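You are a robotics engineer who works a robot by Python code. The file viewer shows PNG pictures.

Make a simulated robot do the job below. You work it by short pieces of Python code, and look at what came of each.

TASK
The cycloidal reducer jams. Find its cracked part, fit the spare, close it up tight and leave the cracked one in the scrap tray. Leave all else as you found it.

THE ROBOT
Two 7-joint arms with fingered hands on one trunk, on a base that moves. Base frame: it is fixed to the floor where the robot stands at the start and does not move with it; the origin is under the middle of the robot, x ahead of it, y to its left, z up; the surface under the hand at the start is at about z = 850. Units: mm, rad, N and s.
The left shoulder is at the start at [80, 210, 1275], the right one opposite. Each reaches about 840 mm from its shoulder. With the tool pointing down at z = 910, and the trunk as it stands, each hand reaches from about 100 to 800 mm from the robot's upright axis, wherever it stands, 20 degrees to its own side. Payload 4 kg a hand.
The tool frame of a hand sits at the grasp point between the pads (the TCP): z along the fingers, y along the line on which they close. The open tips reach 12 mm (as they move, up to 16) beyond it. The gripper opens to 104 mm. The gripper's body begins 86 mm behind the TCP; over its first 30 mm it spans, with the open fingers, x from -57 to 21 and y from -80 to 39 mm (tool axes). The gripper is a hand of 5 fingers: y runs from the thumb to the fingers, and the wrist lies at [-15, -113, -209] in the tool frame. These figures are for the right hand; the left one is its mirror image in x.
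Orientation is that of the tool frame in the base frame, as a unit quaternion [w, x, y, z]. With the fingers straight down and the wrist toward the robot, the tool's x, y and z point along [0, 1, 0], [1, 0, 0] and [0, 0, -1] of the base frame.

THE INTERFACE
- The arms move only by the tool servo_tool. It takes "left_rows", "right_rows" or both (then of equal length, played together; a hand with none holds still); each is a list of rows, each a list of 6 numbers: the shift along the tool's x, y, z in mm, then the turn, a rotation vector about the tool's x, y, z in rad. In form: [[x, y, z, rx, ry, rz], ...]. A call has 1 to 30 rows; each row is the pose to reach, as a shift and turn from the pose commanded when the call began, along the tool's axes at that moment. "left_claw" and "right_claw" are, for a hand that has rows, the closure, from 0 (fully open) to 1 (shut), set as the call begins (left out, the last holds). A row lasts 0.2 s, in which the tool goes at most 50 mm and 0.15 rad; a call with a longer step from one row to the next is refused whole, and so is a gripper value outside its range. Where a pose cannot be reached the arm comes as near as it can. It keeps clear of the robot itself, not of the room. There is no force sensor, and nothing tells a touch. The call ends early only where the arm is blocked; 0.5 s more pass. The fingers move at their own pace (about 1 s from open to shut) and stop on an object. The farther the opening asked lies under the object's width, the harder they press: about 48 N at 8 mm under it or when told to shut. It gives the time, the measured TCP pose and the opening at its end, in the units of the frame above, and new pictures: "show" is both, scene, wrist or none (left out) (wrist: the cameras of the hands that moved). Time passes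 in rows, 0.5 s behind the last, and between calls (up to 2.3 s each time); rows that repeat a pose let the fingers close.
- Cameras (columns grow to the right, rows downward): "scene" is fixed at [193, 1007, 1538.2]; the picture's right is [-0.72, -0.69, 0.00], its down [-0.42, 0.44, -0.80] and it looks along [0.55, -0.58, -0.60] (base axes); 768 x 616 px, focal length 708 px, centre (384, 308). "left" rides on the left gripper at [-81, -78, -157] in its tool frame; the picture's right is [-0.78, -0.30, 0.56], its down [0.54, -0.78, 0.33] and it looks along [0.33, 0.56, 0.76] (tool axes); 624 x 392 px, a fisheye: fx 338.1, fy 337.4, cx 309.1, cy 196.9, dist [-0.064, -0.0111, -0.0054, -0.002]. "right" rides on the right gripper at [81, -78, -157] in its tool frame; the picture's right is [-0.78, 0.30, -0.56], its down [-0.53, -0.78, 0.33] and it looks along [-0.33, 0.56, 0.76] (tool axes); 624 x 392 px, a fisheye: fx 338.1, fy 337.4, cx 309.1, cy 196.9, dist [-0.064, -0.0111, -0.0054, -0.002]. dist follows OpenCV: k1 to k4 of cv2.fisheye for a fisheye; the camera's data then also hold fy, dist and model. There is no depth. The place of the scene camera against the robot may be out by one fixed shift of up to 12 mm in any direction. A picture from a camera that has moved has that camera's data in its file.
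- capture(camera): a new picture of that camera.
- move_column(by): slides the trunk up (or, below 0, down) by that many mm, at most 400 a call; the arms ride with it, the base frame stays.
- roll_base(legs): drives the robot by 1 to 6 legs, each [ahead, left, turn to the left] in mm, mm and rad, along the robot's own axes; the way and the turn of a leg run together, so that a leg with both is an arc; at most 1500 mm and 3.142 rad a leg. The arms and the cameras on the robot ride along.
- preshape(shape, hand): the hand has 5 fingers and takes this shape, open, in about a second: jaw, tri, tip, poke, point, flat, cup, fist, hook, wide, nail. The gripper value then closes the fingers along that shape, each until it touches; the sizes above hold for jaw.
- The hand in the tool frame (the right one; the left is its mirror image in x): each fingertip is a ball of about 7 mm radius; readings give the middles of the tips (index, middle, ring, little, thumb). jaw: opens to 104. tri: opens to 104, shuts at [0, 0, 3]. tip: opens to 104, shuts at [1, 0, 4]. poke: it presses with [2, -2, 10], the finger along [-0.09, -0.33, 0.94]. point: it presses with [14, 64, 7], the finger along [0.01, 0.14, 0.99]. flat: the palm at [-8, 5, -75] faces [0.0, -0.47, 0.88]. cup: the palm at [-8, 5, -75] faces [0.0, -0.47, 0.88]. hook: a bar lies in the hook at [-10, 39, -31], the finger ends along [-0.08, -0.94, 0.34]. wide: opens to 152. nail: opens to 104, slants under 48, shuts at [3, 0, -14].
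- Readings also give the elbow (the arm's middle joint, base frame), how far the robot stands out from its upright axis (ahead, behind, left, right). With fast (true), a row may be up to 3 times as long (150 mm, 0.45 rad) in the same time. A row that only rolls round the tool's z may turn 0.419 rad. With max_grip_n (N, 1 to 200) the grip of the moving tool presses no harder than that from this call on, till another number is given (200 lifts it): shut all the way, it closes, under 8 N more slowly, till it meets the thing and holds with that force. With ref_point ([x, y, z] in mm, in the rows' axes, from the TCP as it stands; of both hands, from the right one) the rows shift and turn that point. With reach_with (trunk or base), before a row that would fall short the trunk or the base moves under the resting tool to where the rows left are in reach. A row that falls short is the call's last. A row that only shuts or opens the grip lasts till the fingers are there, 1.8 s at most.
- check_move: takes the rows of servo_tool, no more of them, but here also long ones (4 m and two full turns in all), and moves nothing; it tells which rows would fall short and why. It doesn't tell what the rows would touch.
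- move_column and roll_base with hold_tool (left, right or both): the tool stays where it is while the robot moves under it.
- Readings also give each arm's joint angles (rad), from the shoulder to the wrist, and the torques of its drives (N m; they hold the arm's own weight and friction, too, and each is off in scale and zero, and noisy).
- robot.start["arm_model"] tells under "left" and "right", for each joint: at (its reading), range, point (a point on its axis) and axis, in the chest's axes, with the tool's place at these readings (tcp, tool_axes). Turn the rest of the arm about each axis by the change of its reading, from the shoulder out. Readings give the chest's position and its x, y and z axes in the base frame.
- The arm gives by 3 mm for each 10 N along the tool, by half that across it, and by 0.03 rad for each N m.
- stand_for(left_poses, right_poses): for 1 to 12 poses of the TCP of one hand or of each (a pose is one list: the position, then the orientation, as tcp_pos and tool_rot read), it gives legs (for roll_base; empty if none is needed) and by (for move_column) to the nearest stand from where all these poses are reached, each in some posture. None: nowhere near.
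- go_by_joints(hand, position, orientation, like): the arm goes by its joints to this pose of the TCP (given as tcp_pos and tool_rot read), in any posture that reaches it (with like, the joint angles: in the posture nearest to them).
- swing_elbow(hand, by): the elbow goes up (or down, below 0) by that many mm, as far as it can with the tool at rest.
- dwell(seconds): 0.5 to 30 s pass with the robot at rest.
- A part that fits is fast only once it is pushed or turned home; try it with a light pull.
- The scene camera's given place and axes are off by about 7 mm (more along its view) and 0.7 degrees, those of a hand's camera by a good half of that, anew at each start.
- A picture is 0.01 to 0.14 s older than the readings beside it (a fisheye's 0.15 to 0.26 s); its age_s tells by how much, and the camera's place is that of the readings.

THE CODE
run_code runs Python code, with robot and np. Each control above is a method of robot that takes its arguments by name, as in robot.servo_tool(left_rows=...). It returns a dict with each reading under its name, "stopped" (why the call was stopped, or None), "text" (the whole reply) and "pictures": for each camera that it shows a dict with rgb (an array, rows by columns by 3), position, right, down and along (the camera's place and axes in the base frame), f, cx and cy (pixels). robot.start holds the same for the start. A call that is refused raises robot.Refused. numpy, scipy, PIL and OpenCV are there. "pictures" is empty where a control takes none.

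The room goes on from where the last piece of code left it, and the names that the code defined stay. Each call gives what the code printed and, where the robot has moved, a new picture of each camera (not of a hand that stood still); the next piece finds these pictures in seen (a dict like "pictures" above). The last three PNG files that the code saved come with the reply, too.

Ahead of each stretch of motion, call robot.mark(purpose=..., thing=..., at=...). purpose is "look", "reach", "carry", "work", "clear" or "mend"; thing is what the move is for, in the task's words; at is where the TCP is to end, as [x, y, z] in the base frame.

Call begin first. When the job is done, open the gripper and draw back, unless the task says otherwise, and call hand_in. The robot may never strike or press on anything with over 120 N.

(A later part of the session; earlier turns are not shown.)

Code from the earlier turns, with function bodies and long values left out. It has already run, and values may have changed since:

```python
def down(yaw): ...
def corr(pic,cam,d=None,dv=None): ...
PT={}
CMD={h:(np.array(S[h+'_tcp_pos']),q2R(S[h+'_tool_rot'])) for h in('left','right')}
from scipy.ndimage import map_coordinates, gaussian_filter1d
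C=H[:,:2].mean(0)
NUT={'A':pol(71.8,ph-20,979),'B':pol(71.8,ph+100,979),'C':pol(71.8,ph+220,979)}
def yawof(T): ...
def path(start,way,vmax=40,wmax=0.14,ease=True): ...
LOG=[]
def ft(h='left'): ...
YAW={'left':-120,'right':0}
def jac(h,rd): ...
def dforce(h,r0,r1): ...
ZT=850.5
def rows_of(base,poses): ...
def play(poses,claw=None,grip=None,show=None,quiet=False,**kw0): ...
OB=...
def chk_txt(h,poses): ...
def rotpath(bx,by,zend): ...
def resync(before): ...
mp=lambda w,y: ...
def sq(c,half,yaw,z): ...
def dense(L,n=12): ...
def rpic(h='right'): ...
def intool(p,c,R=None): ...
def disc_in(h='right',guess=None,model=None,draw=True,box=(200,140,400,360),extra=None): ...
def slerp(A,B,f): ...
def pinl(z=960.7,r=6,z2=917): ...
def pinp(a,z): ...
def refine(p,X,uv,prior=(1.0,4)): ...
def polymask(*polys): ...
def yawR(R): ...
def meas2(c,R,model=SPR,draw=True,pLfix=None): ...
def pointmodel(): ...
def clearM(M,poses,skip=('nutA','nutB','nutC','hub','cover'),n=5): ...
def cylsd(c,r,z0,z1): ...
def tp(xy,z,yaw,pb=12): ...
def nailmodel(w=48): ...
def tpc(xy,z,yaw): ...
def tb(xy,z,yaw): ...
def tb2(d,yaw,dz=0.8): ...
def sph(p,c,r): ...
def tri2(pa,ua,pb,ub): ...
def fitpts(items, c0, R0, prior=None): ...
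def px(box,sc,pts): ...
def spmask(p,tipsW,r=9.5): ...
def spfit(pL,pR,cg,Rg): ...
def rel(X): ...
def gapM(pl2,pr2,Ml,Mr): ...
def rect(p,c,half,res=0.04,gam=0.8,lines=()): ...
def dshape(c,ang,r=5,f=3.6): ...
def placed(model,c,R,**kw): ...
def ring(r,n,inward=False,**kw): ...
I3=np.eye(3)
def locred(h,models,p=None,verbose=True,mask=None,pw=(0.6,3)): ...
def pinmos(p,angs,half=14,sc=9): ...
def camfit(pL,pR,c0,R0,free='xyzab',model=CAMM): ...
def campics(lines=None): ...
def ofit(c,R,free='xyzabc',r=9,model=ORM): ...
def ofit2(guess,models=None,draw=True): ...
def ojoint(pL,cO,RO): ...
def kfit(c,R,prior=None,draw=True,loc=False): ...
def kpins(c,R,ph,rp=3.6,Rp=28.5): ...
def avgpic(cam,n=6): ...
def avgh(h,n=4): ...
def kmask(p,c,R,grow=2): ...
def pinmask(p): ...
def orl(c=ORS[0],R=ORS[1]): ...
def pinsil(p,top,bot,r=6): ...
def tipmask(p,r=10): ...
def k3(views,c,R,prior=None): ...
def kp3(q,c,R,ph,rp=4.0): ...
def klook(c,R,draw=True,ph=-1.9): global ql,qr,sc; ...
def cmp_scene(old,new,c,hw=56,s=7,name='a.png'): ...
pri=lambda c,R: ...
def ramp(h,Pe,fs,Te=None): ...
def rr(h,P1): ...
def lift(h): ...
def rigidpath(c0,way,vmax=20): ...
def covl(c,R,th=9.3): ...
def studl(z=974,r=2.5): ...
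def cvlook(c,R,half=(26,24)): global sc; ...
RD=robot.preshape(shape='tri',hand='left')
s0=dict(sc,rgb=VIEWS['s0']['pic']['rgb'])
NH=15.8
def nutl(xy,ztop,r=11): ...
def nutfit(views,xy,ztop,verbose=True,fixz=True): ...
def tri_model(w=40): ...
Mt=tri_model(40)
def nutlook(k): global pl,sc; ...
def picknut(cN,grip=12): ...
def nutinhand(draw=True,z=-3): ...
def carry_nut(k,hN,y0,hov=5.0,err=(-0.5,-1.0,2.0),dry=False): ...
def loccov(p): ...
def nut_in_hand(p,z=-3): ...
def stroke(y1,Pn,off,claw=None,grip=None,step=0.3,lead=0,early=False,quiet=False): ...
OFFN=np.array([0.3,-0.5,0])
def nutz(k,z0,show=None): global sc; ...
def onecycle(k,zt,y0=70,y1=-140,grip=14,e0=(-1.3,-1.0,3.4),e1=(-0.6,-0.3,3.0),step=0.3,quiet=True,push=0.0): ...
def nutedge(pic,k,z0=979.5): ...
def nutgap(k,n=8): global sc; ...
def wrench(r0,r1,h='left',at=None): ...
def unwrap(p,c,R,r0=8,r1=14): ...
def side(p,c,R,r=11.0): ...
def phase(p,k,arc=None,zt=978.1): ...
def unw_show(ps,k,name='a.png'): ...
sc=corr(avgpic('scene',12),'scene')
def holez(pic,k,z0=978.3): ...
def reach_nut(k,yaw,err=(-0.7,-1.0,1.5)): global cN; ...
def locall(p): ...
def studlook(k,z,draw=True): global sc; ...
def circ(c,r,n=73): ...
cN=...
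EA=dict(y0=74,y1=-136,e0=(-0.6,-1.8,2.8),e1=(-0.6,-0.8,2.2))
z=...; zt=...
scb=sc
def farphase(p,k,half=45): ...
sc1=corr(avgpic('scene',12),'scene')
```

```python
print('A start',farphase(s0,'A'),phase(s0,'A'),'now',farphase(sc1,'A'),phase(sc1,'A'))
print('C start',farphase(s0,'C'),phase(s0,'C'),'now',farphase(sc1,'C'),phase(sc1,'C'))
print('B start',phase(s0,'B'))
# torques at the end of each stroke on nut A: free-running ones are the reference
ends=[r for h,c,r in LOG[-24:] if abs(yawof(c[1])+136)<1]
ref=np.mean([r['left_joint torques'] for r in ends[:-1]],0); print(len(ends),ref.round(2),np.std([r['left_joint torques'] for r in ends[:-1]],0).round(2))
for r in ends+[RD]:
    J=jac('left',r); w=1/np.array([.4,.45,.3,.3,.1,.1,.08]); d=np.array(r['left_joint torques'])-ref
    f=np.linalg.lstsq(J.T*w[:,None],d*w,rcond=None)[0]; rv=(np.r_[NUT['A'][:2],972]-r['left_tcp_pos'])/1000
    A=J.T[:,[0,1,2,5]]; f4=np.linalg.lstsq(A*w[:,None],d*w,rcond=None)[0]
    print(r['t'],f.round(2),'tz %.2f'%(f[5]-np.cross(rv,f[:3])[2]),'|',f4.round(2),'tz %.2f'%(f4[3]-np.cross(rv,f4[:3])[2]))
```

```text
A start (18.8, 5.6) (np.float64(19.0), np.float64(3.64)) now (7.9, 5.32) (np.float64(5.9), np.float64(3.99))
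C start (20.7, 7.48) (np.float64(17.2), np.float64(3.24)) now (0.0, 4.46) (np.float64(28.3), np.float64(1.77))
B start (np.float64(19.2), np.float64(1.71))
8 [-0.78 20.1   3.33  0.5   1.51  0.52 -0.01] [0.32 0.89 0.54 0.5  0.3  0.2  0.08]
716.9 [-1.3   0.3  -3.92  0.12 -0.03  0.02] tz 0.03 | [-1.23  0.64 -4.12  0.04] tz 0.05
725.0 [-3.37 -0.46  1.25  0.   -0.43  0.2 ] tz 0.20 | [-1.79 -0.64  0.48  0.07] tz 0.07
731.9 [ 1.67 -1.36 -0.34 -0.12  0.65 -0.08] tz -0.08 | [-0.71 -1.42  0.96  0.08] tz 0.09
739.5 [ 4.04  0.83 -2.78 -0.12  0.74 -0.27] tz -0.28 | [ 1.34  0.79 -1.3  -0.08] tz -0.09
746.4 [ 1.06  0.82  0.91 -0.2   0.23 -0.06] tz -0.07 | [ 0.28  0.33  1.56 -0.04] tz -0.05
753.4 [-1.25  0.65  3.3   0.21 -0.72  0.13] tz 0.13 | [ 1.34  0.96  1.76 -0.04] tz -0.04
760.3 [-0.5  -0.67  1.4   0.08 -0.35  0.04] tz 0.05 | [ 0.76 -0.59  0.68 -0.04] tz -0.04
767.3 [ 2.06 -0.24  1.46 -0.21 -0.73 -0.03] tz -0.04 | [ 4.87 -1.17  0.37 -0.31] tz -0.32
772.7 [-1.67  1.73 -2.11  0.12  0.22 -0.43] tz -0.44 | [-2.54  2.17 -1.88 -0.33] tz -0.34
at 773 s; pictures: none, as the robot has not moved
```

```python
def letgo():
    P,T=CMD['left']
    robot.mark(purpose='clear',thing='nut',at=list(P+[0,0,27]))
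    return play({'left':[(P,T),(P+[0,0,0.3],T),(P+[0,0,1],T),(P+[0,0,9],T),(P+[0,0,21],T),(P+[0,0,28],T)]},claw=0.63)
letgo()
sc4=corr(avgpic('scene',12),'scene'); print('A',farphase(sc4,'A'),phase(sc4,'A'),holez(sc4,'A'),holez(s0,'A'))
cmp_scene(s0,sc4,np.r_[NUT['A'][:2],972],hw=22,s=13,name='b.png')
print(PT['redsp'])
reach_nut('B',-5,err=(-1.3,-1.8,2.4))
```

```text
t775.2 left tcp[ 676.3  417.1 1002.3] yaw-130.1 err[-1.09 -2.09  1.5 ] rot(mrad)[ 3.  3. -2.] w37.8 elbow[ 535.  608. 1381.] stopped:None
A (8.1, 4.21) (np.float64(5.1), np.float64(3.02)) [440.34 287.93] [440.26 287.93]
[710.26 728.61 880.3 ]
part [741.75 675.69 866.3 ] yaw -0.00 tilt(deg) nx,ny [ 0. -0.] res 0.21 n 42
moved since [ 0.  -0.1  0. ]
20 [('nutB', (6.7, [-1.0, 27.0, 4.0])), ('rspool', (9.3, [0.0, -37.0, -20.0])), ('nutA', (16.0, [-9.0, 27.0, 4.0])), ('postB', (20.3, [0.0, -28.0, 3.0])), ('postA', (21.4, [-1.0, 27.0, 4.0]))]
t780.0 left tcp[741.5 673.3 889.9] yaw-4.9 err[-2.01 -3.91  5.  ] rot(mrad)[6. 3. 1.] w37.8 elbow[ 426.  661. 1321.] stopped:None
[[-8.6, 26.9, 4.0], [8.6, 25.4, 4.3], [25.4, -6.6, -55.9], [36.5, -8.4, -61.8], [0.8, -27.0, 3.1]] q [1.208, 1.311, -2.375, 0.951, -0.358, 0.26, 1.936] tau [-0.31, 21.62, 2.35, -0.12, 0.41, -0.28, 0.09]
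loc 1 feat, res 0.09 dv [ 0.2 -1.   0.   0.1  0.  -0.5] tcp [740.53 673.58 889.89] yaw -4.9 z [-0.    0.01 -1.  ]
part [741.6 676.4 866.3] yaw -0.00 tilt(deg) nx,ny [-0.  0.] res 0.24 n 41
nut in tool [ 2.78  0.89 23.6 ]
at 780 s; pictures: scene, left, b.png, a.png
```

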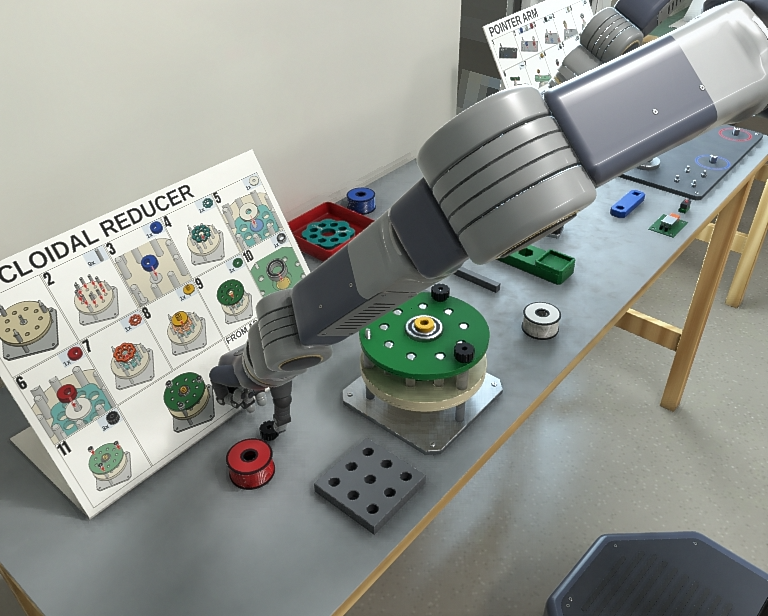

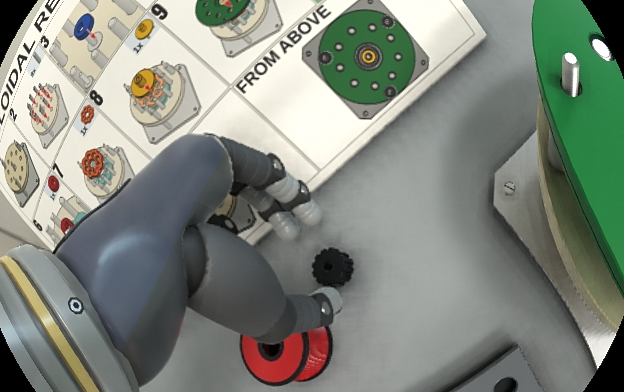

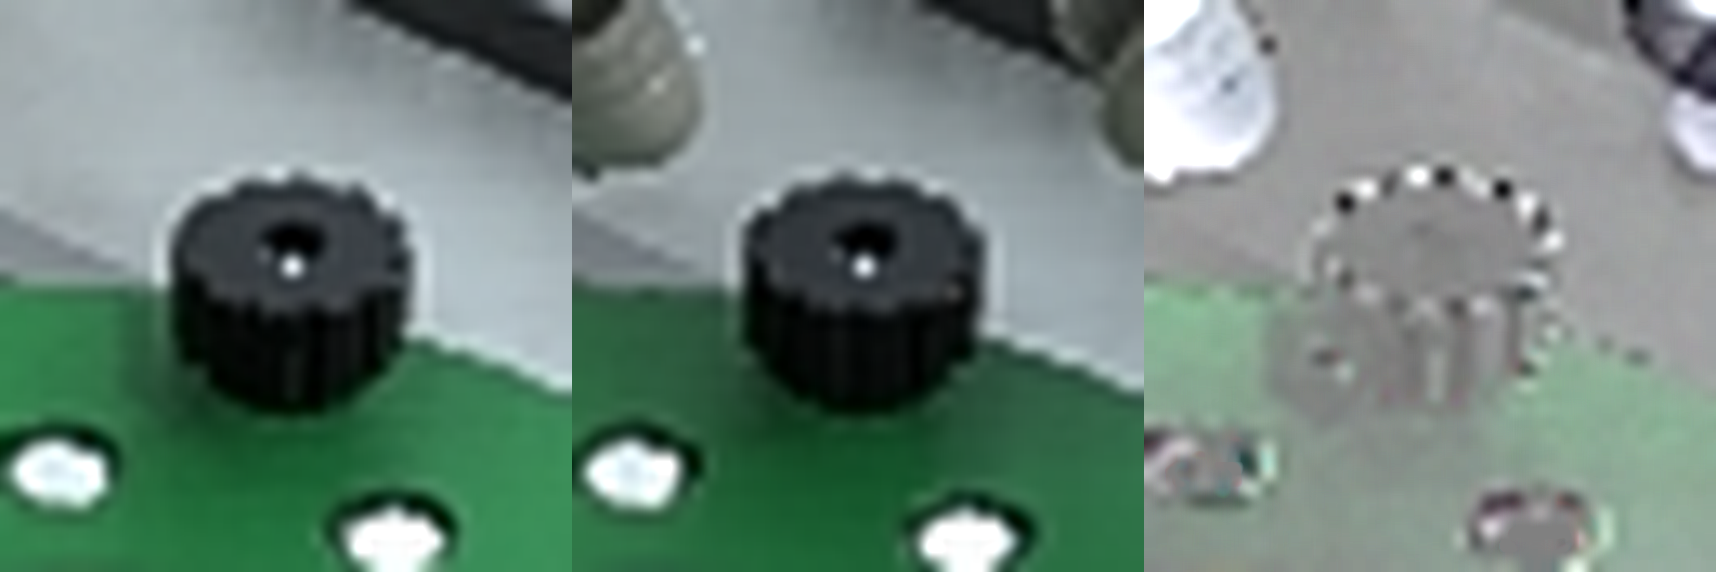

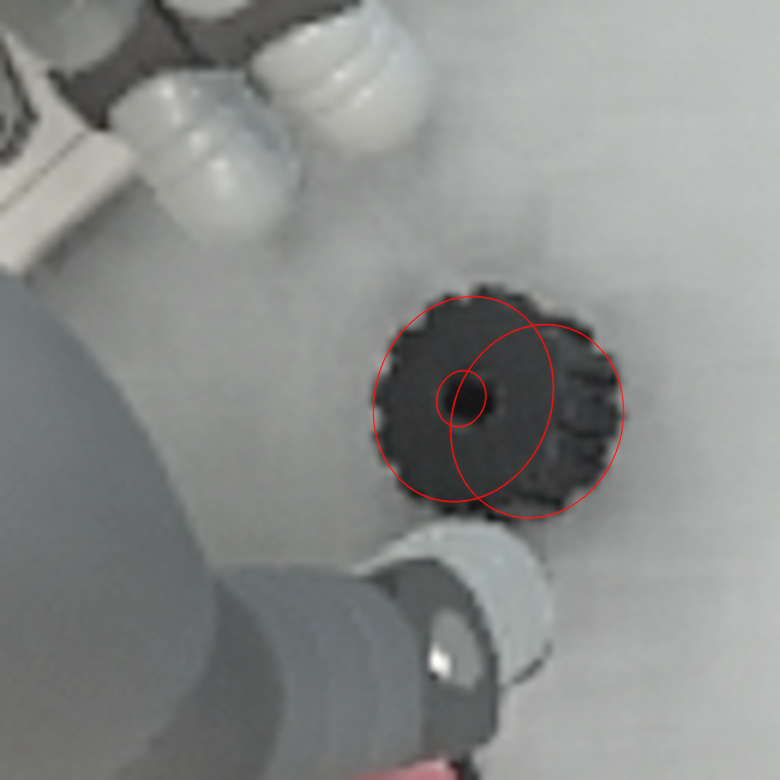

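```python
picknut(cN+[0,0,0.6])
zN=-(ZT+NH-RD['left_tcp_pos'][2])
p,hN=nutinhand(z=-3); print(zN)
carry_nut('B',hN,74,hov=4,err=(-0.8,-1.8,3.0),dry=True)
```

```text
t783.0 left tcp[746.4 676.4 862.8] yaw-4.9 err[ 1.81 -2.03  3.95] rot(mrad)[3. 3. 1.] w17.6 elbow[ 429.  649. 1291.] stopped:None
[[-9.1, 13.8, 4.7], [8.7, 14.5, 3.4], [25.4, -6.6, -55.9], [36.5, -8.4, -61.8], [0.1, -21.5, 2.9]] q [1.189, 1.211, -2.328, 0.829, -0.363, 0.293, 1.869] tau [0.14, 18.44, 1.78, -0.46, 0.12, 0.06, -0.08]
nut hole in tool [ 0.11 -0.83 -3.  ]
-3.5
17 [('rspool', (8.0, [0.0, -37.0, -20.0])), ('pins', (14.8, [0.0, -28.0, 3.0])), ('postB', (15.2, [0.0, -28.0, 3.0])), ('sheet', (21.4, [9.0, 39.0, -16.0])), ('hub', (28.5, [0.0, -28.0, 3.0]))]
left hand would fall short: row 4, 5, 6, 7, 8, 9, 10 (row 4: joint 5, 7 at its end (1 is at the shoulder); short by 39.0 mm and 0.367 rad; another posture of the arm reaches the last pose; with reach_with the robot looks for a place from which the rows are in reach)
at 783 s; pictures: scene, left, a.png
```

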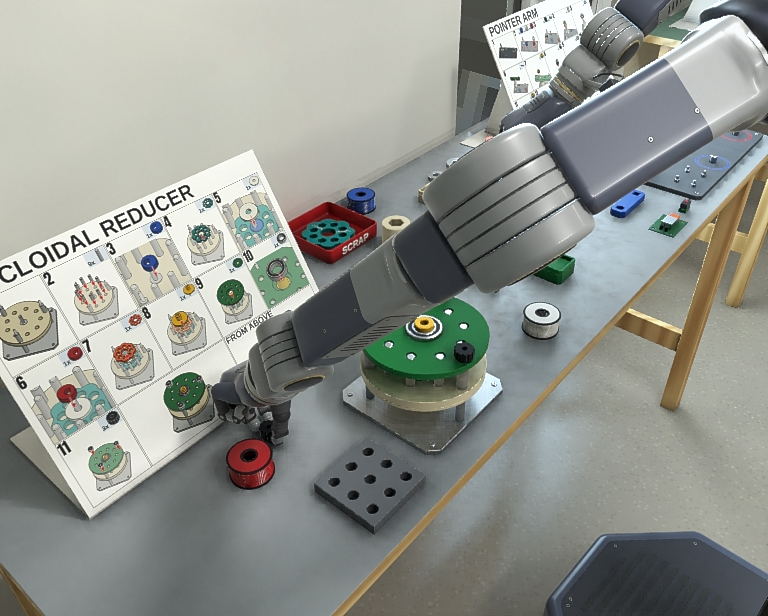

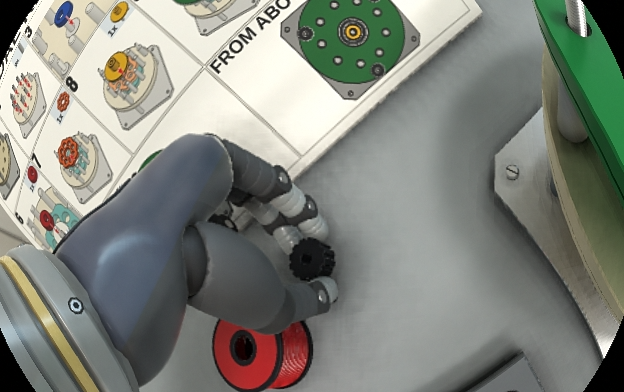

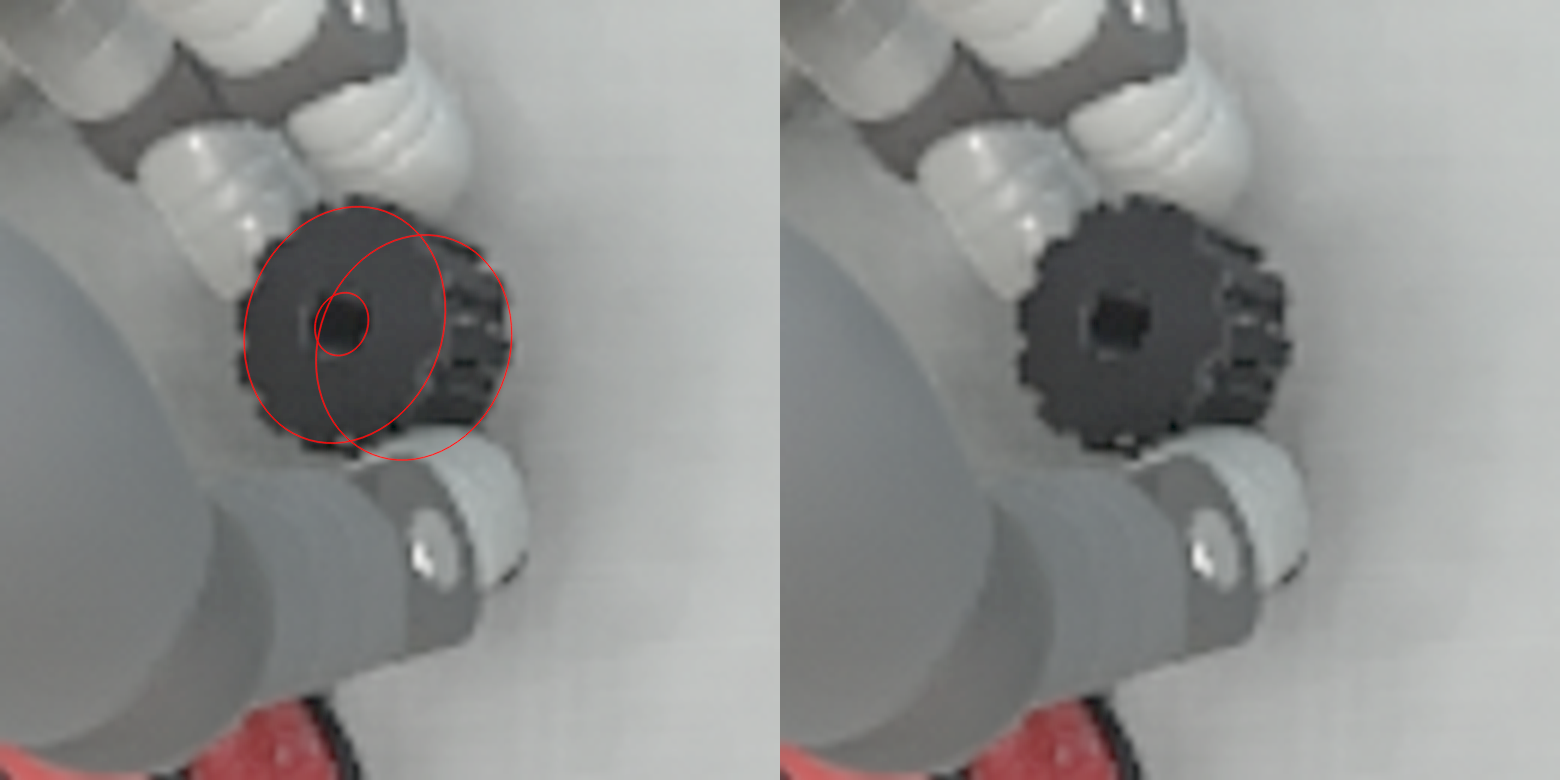

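```python
print(dforce('left',LOG[-3][2],RD).round(1))
P,T=CMD['left']
r=play({'left':[(P+[-0.3,0,1.2],T),(P+[-0.6,0,2.4],T),(P+[-0.6,0,2.45],T),(P+[-0.6,0,2.4],T)]},claw=1.0,grip=13); ft('left')
p,hN=nutinhand(z=-3.3)
```

```text
[-0.5 -0.2 -5. ]
t784.2 left tcp[743.5 676.4 865.1] yaw-4.8 err[-0.49 -2.03  3.85] rot(mrad)[4. 4. 4.] w17.4 elbow[ 426.  650. 1291.] stopped:None
[[-7.2, 14.1, 4.5], [9.5, 13.4, 3.6], [24.9, -6.3, -64.4], [35.8, -5.4, -68.9], [0.6, -17.7, 3.3]] q [1.192, 1.218, -2.334, 0.838, -0.363, 0.293, 1.873] tau [-0.13, 20.96, 2.47, -0.65, 0.39, -0.13, 0.05]
nut hole in tool [ 1.03  0.53 -3.3 ]
at 784 s; pictures: scene, a.png
```

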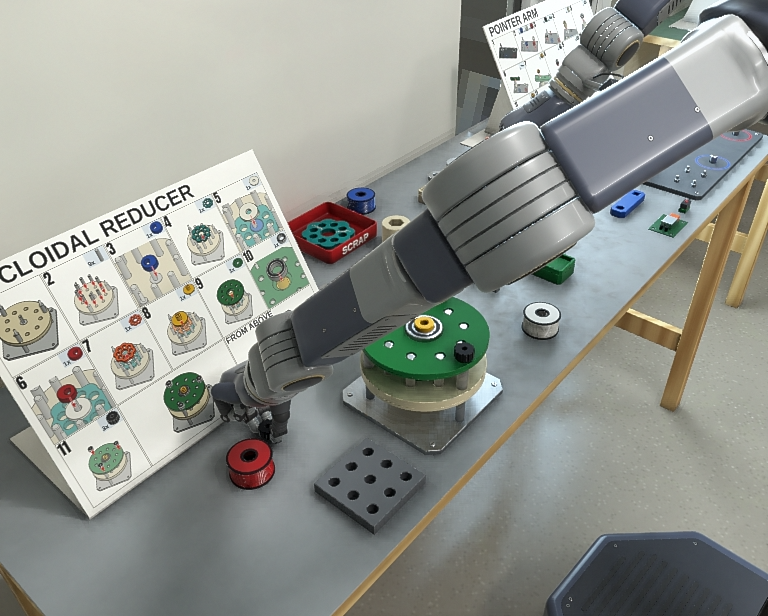

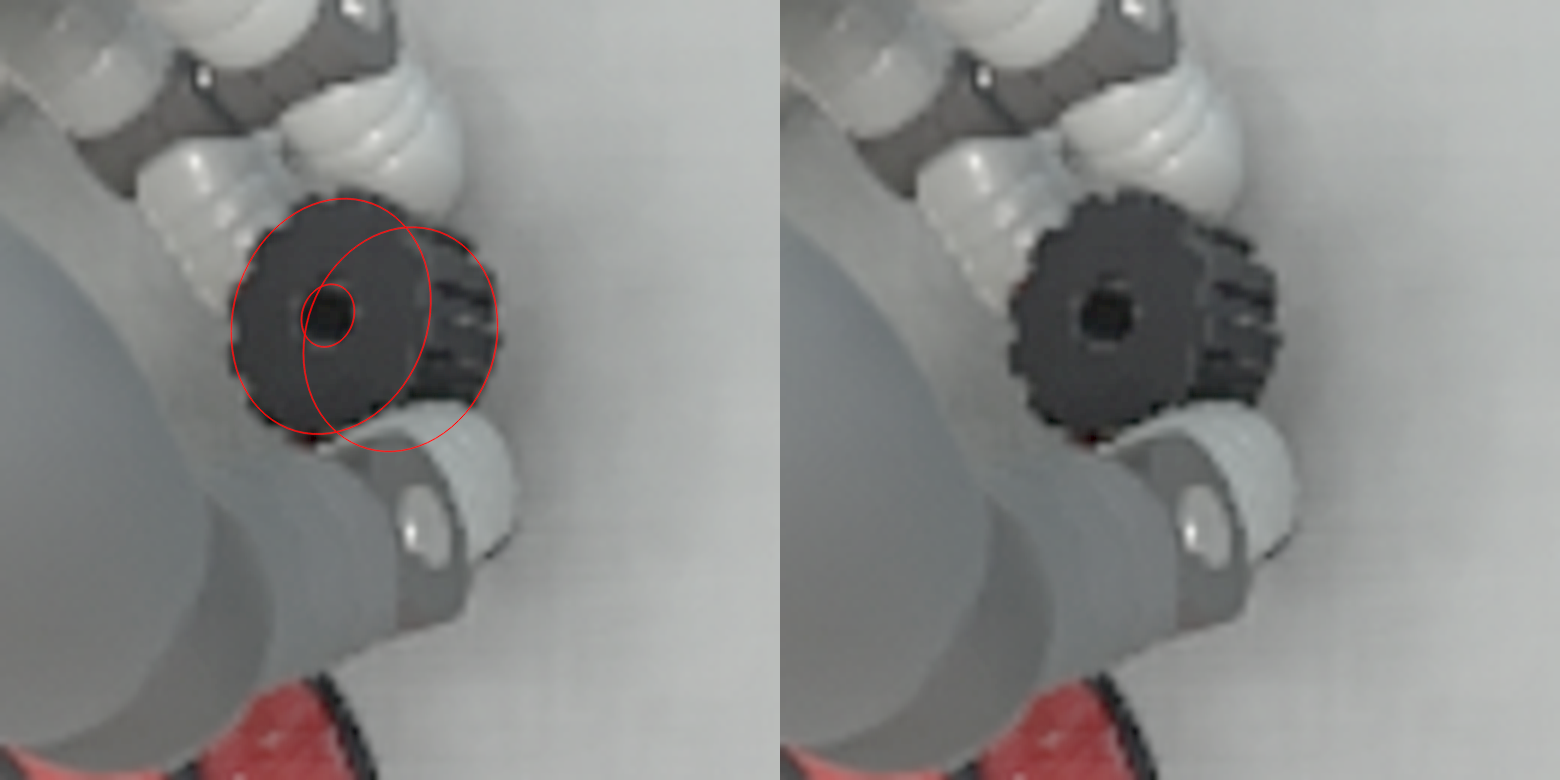

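```python
def plan_nut(k,hN,y0,fr=(0.2,0.45),hov=4,err=(-0.8,-1.8,3.0)):
    P,T0=CMD['left']; T=down(y0); S_=NUT[k][:2]
    Pe=np.r_[S_,974+hov+NH+hN[2]]-T@np.r_[hN[:2],0]-err
    ya=YAW['left']; dirv=(S_-P[:2])/np.linalg.norm(S_-P[:2]); yy=lambda f:down(ya+f*(y0-ya))
    ps=[(P+[0,0,z],T0) for z in(3,10)]
    ps+=path(ps[-1],[(P+[0,0,45],T0),(np.r_[P[:2]+dirv*12,985],yy(fr[0])),(np.r_[P[:2]+dirv*50,1005],yy(fr[1])),(np.r_[Pe[:2]-dirv*14,1005],yy(fr[2] if len(fr)>2 else 1)),(Pe+[0,0,4],T)],vmax=36)
    return ps+[(Pe,T),(Pe,T)],Pe
def test(ps,Pe,y0):
    t=ps[:-2]+[(Pe-[0,0,14],down(y)) for y in np.linspace(y0,-136,5)]
    if len(t)>30: t=ps[:-2][::2]+t[-5:]
    return robot.check_move(left_rows=rows_of(CMD['left'],t))['text'].split('\n')[0][:170]
hB=np.array([0.8,0.3,-3.5])
for y0,fr in[(74,(0,0.1,0.8)),(74,(0,0,0.3)),(74,(0.5,0.8)),(60,(0.2,0.45)),(45,(0.2,0.45)),(30,(0.2,0.45)),(74,(-0.1,-0.1,0.5))]:
    ps,Pe=plan_nut('B',hB,y0,fr); print(y0,fr,len(ps),test(ps,Pe,y0))
```

```text
74 (0, 0.1, 0.8) 19 left hand would fall short: row 10, 11, 12, 13, 14, 15, 16, 17, 18, 19 (row 10: joint 5, 7 at its end (1 is at the shoulder); short by 7.0 mm and 0.07 rad; another postur
74 (0, 0, 0.3) 20 left hand would fall short: row 10, 11, 12, 13, 14, 15, 16, 17, 18, 19, 20 (row 10: joint 5, 7 at its end (1 is at the shoulder); short by 3.0 mm and 0.017 rad; another p
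74 (0.5, 0.8) 17 left hand would fall short: row 8, 9, 10, 11, 12, 13, 14, 15, 16, 17 (row 8: joint 5, 7 at its end (1 is at the shoulder); short by 8.0 mm and 0.07 rad; another posture o
60 (0.2, 0.45) 16 left hand would fall short: row 9, 10, 11, 12, 13, 14, 15, 16 (row 9: joint 5, 7 at its end (1 is at the shoulder); short by 18.0 mm and 0.14 rad; another posture of the 
45 (0.2, 0.45) 14 left hand would fall short: row 9, 10, 11, 12, 13, 14 (row 9: joint 5, 7 at its end (1 is at the shoulder); short by 24.0 mm and 0.14 rad; another posture of the arm reac
30 (0.2, 0.45) 13 left hand would fall short: row 9, 10, 11, 12, 13 (row 9: joint 5, 7 at its end (1 is at the shoulder); short by 17.0 mm and 0.07 rad; another posture of the arm reaches 
74 (-0.1, -0.1, 0.5) 21 left hand would fall short: row 12, 13, 14, 15, 16, 17, 18, 19, 20, 21 (row 12: joint 5, 7 at its end (1 is at the shoulder); short by 12.0 mm and 0.122 rad; another post
at 784 s; pictures: scene
```

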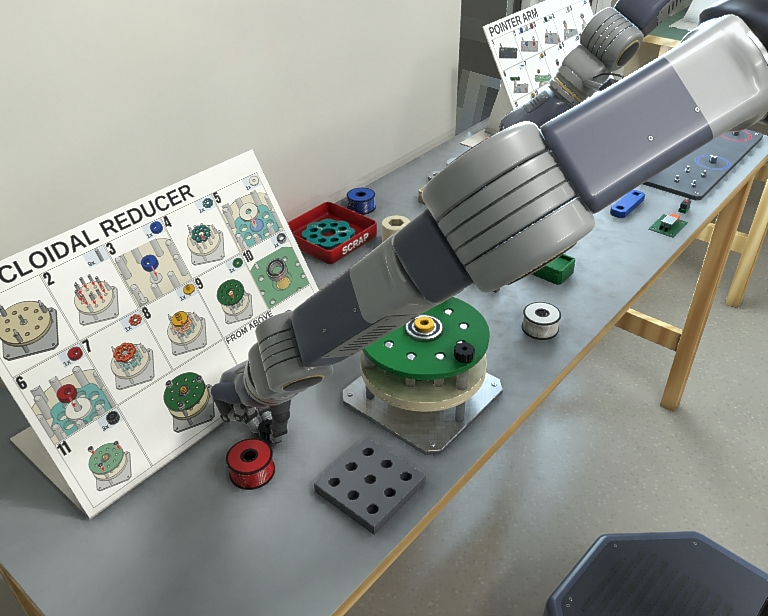

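```python
def plan2(k,hN,y0,ys,lat=(0,12,50),zs=(45,985,1005),hov=4,err=(-0.8,-1.8,3.0),side=0):
    P,T0=CMD['left']; T=down(y0); S_=NUT[k][:2]
    Pe=np.r_[S_,974+hov+NH+hN[2]]-T@np.r_[hN[:2],0]-err
    dirv=(S_-P[:2])/np.linalg.norm(S_-P[:2])
    ps=[(P+[0,0,z],T0) for z in(3,10)]
    ps+=path(ps[-1],[(P+np.r_[dirv*lat[0],zs[0]],down(ys[0])),(np.r_[P[:2]+dirv*lat[1],zs[1]],down(ys[1])),(np.r_[P[:2]+dirv*lat[2],zs[2]],down(ys[2])),(np.r_[Pe[:2]-dirv*14,zs[2]],down(ys[3])),(Pe+[0,0,4],T)],vmax=36)
    return ps+[(Pe,T),(Pe,T)],Pe
res=[]
for lat in[(0,12,50),(10,55,90),(25,70,100)]:
  for ys in[(-5,10,30,74),(-12,0,25,74),(-15,-20,10,74),(3,30,55,74),(10,50,74,74),(-15,-30,-30,30),(-5,-5,-5,30),(-10,-10,20,60)]:
    ps,Pe=plan2('B',hB,74,ys,lat); t=test(ps,Pe,74); print(lat,ys,len(ps),t[:110])
```

```text
(0, 12, 50) (-5, 10, 30, 74) 17 left hand would fall short: row 8, 9, 10, 11, 12, 13, 14, 15, 16, 17 (row 8: joint 5, 7 at its end (1 is at th
(0, 12, 50) (-12, 0, 25, 74) 18 left hand would fall short: row 9, 10, 11, 12, 13, 14, 15, 16, 17, 18 (row 9: joint 5, 7 at its end (1 is at t
(0, 12, 50) (-15, -20, 10, 74) 21 left hand would fall short: row 12, 13, 14, 15, 16, 17, 18, 19, 20, 21 (row 12: joint 5, 7 at its end (1 is at
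(0, 12, 50) (3, 30, 55, 74) 16 left hand would fall short: row 7, 8, 9, 10, 11, 12, 13, 14, 15, 16 (row 7: joint 5, 7 at its end (1 is at the
(0, 12, 50) (10, 50, 74, 74) 18 every row is in reach
(0, 12, 50) (-15, -30, -30, 30) 23 left hand would fall short: row 14, 15, 16, 17, 18, 19, 20, 21, 22, 23 (row 14: joint 5, 7 at its end (1 is at
(0, 12, 50) (-5, -5, -5, 30) 20 left hand would fall short: row 11, 12, 13, 14, 15, 16, 17, 18, 19, 20 (row 11: joint 5, 7 at its end (1 is at
(0, 12, 50) (-10, -10, 20, 60) 19 left hand would fall short: row 11, 12, 13, 14, 15, 16, 17, 18, 19 (row 11: joint 5, 7 at its end (1 is at the
(10, 55, 90) (-5, 10, 30, 74) 18 every row is in reach
(10, 55, 90) (-12, 0, 25, 74) 19 every row is in reach
(10, 55, 90) (-15, -20, 10, 74) 22 left hand would fall short: row 12, 13, 14, 15, 16, 17, 18, 19, 20, 21, 22 (row 12: joint 5, 7 at its end (1 i
(10, 55, 90) (3, 30, 55, 74) 16 every row is in reach
(10, 55, 90) (10, 50, 74, 74) 17 every row is in reach
(10, 55, 90) (-15, -30, -30, 30) 23 left hand would fall short: row 14, 15, 16, 17, 18, 19, 20, 21, 22, 23 (row 14: joint 5, 7 at its end (1 is at
(10, 55, 90) (-5, -5, -5, 30) 20 left hand would fall short: row 11, 12, 13, 14, 15, 16, 17, 18, 19, 20 (row 11: joint 5, 7 at its end (1 is at
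(10, 55, 90) (-10, -10, 20, 60) 20 every row is in reach
(25, 70, 100) (-5, 10, 30, 74) 18 every row is in reach
(25, 70, 100) (-12, 0, 25, 74) 19 every row is in reach
(25, 70, 100) (-15, -20, 10, 74) 22 every row is in reach
(25, 70, 100) (3, 30, 55, 74) 16 every row is in reach
(25, 70, 100) (10, 50, 74, 74) 17 every row is in reach
(25, 70, 100) (-15, -30, -30, 30) 23 left hand would fall short: row 14, 15, 16, 17, 18, 19, 20, 21, 22, 23 (row 14: joint 5, 7 at its end (1 is at
(25, 70, 100) (-5, -5, -5, 30) 20 left hand would fall short: row 11, 12, 13, 14, 15, 16, 17, 18, 19, 20 (row 11: joint 5, 7 at its end (1 is at
(25, 70, 100) (-10, -10, 20, 60) 20 every row is in reach
at 784 s; pictures: scene
```

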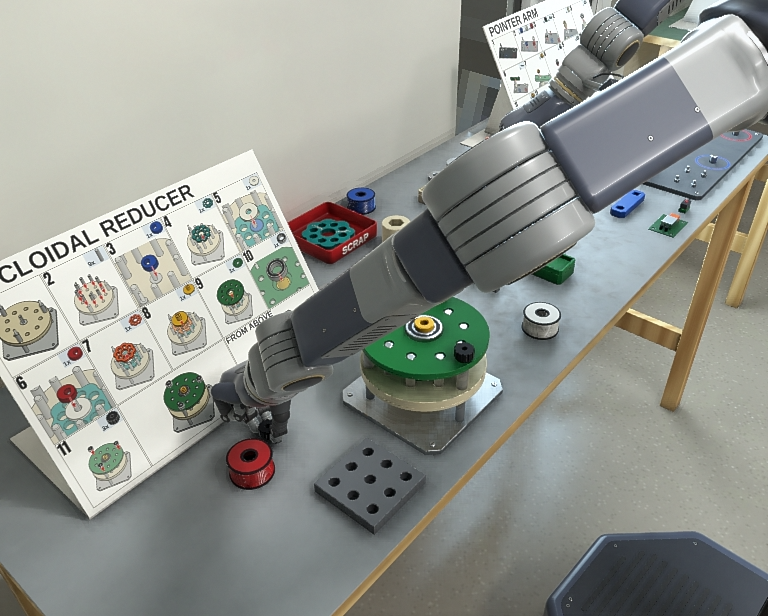

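```python
def cylsd2(c,r,z0,z1):
    def f(X):
        a=np.linalg.norm(X[:,:2]-c[:2],axis=1)-r; b=np.maximum(z0-X[:,2],X[:,2]-z1)
        return np.where((a>0)|(b>0),np.hypot(np.maximum(a,0),np.maximum(b,0)),np.maximum(a,b))
    return f
OB['cover']=cylsd2(C,82.8,953,962.3)
for k in 'ABC': OB['nut'+k]=cylsd2(NUT[k],12,962,978.1)
ps,Pe=plan2('B',hB,74,(3,30,55,74),(25,70,100))
cm=clearM(Mt,ps,('pcover','pbear','table','nutB')); print(cm)
if cm[0][1][0]>4:
    robot.mark(purpose='carry',thing='nut',at=list(Pe-[0,0,12]))
    r=play({'left':ps}); YAW['left']=74; ft('left'); r0=dict(RD)
    q,hN,cN=studlook('B',-3.5)
```

```text
[('rspool', (8.2, [0.0, -37.0, -20.0])), ('cover', (12.5, [0.0, -28.0, 3.0])), ('pins', (14.2, [0.0, -28.0, 3.0])), ('postB', (16.0, [0.0, -28.0, 3.0])), ('sheet', (23.0, [9.0, 39.0, -16.0]))]
t787.8 left tcp[691.4 542.8 989.6] yaw74.0 err[-0.77 -1.06  2.3 ] rot(mrad)[-2.  2.  0.] w16.7 elbow[ 478.  646. 1345.] stopped:None
[[-7.2, 14.1, 4.5], [9.0, 13.2, 3.1], [25.8, -4.5, -65.6], [36.8, -5.3, -69.7], [0.6, -17.7, 3.3]] q [1.018, 1.419, -2.124, 1.73, 0.754, -1.45, 2.29] tau [-0.35, 16.49, 2.66, 1.42, -0.71, -0.44, 0.01]
nut hole in tool [ 0.89  0.75 -3.5 ]
left shift at axis [-0.01 -0.08  0.04] rot [ 3.8 -3.4 -0.3] n [56] tcp [691.21 542.48 990.  ]
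nut top [690.55 543.45 993.5 ] off stud [-0.13  0.88]
at 788 s; pictures: scene, left, a.png, b.png
```

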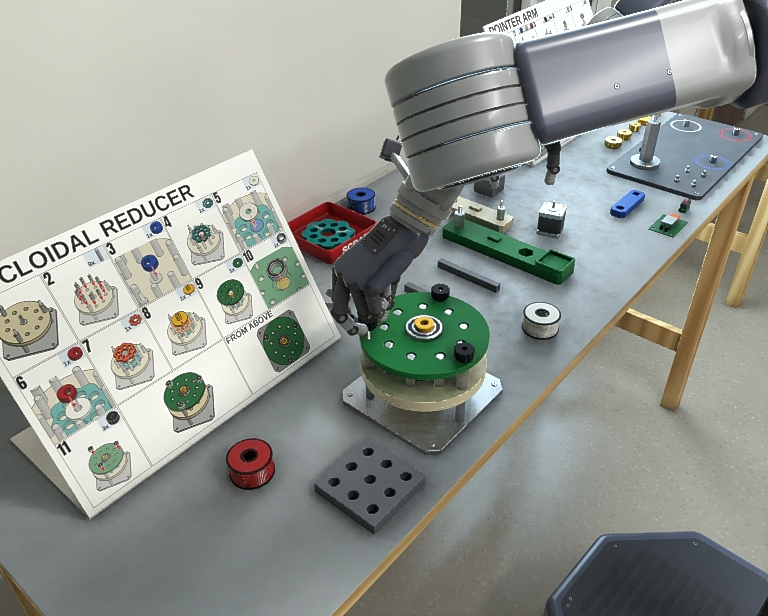

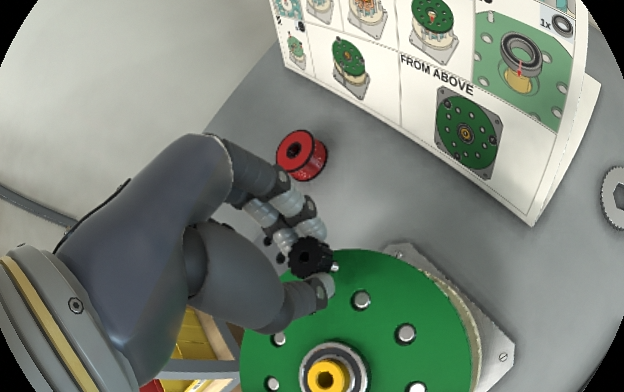

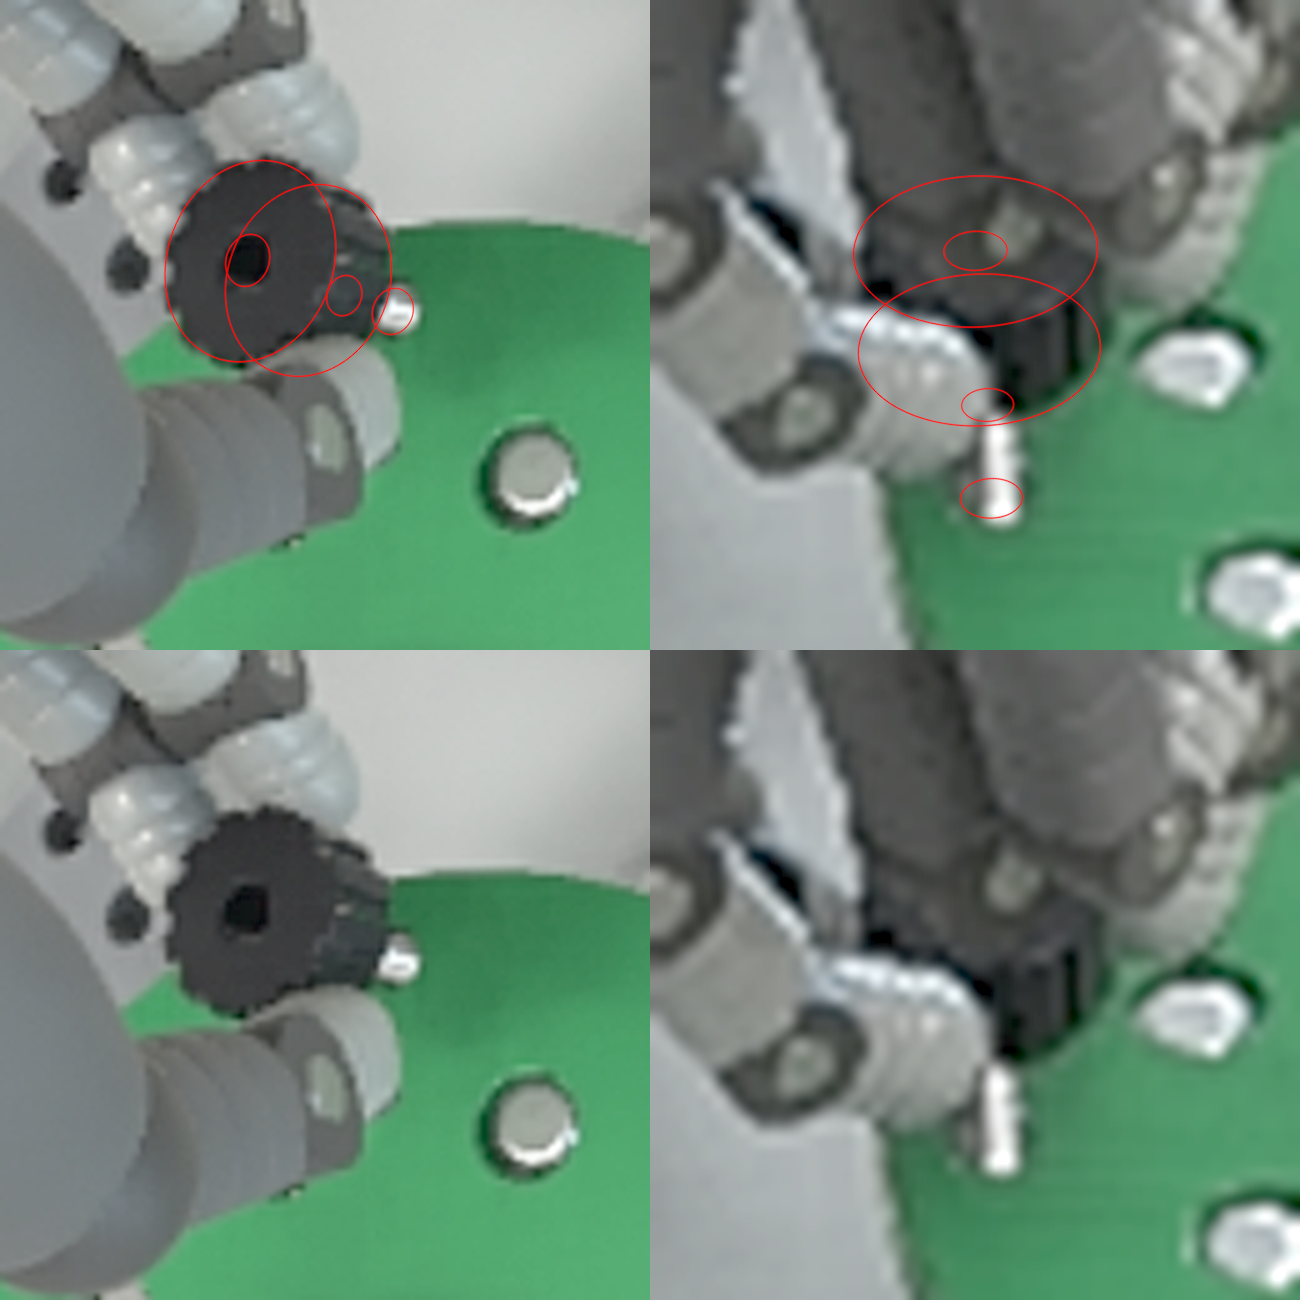

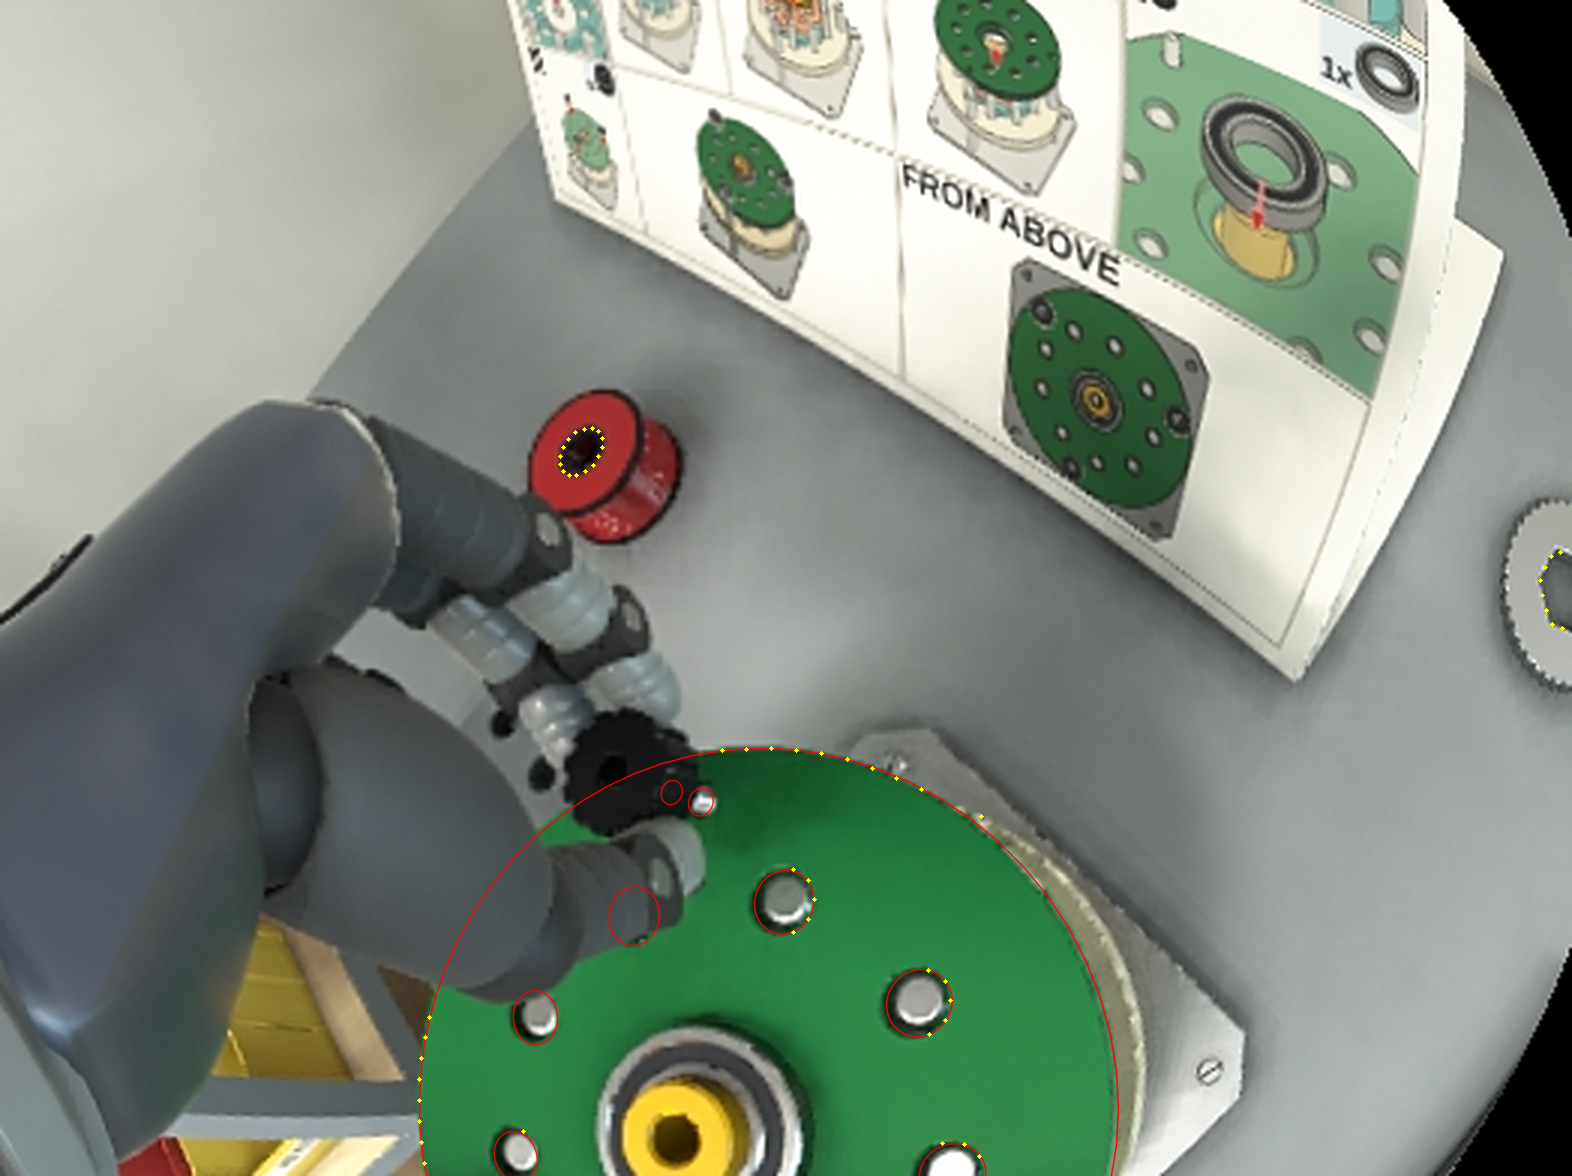

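```python
P,T=CMD['left']
r=play({'left':[(P+np.array(d),T) for d in((0,-0.1,-1.5),(0,-0.2,-3.5),(0,-0.2,-5.3),(0,-0.2,-6.8),(0,-0.2,-6.8))]})
print('F',dforce('left',r0,RD).round(1))
q,hN,cN=studlook('B',-4.2,draw=False)
```

```text
t788.9 left tcp[691.7 541.4 985.3] yaw74.0 err[-0.47 -2.26  4.8 ] rot(mrad)[-2.  2.  0.] w16.4 elbow[ 476.  642. 1337.] stopped:None
F [ 0.6 -0.8 -4.6]
nut hole in tool [ 0.62 -0.48 -4.2 ]
left shift at axis [-0.28  0.2  -0.93] rot [ 3.9 -2.8 -0.3] n [55] tcp [691.28 541.37 984.71]
nut top [690.54 541.07 988.91] off stud [-0.14 -1.5 ]
at 789 s; pictures: scene, left, a.png
```

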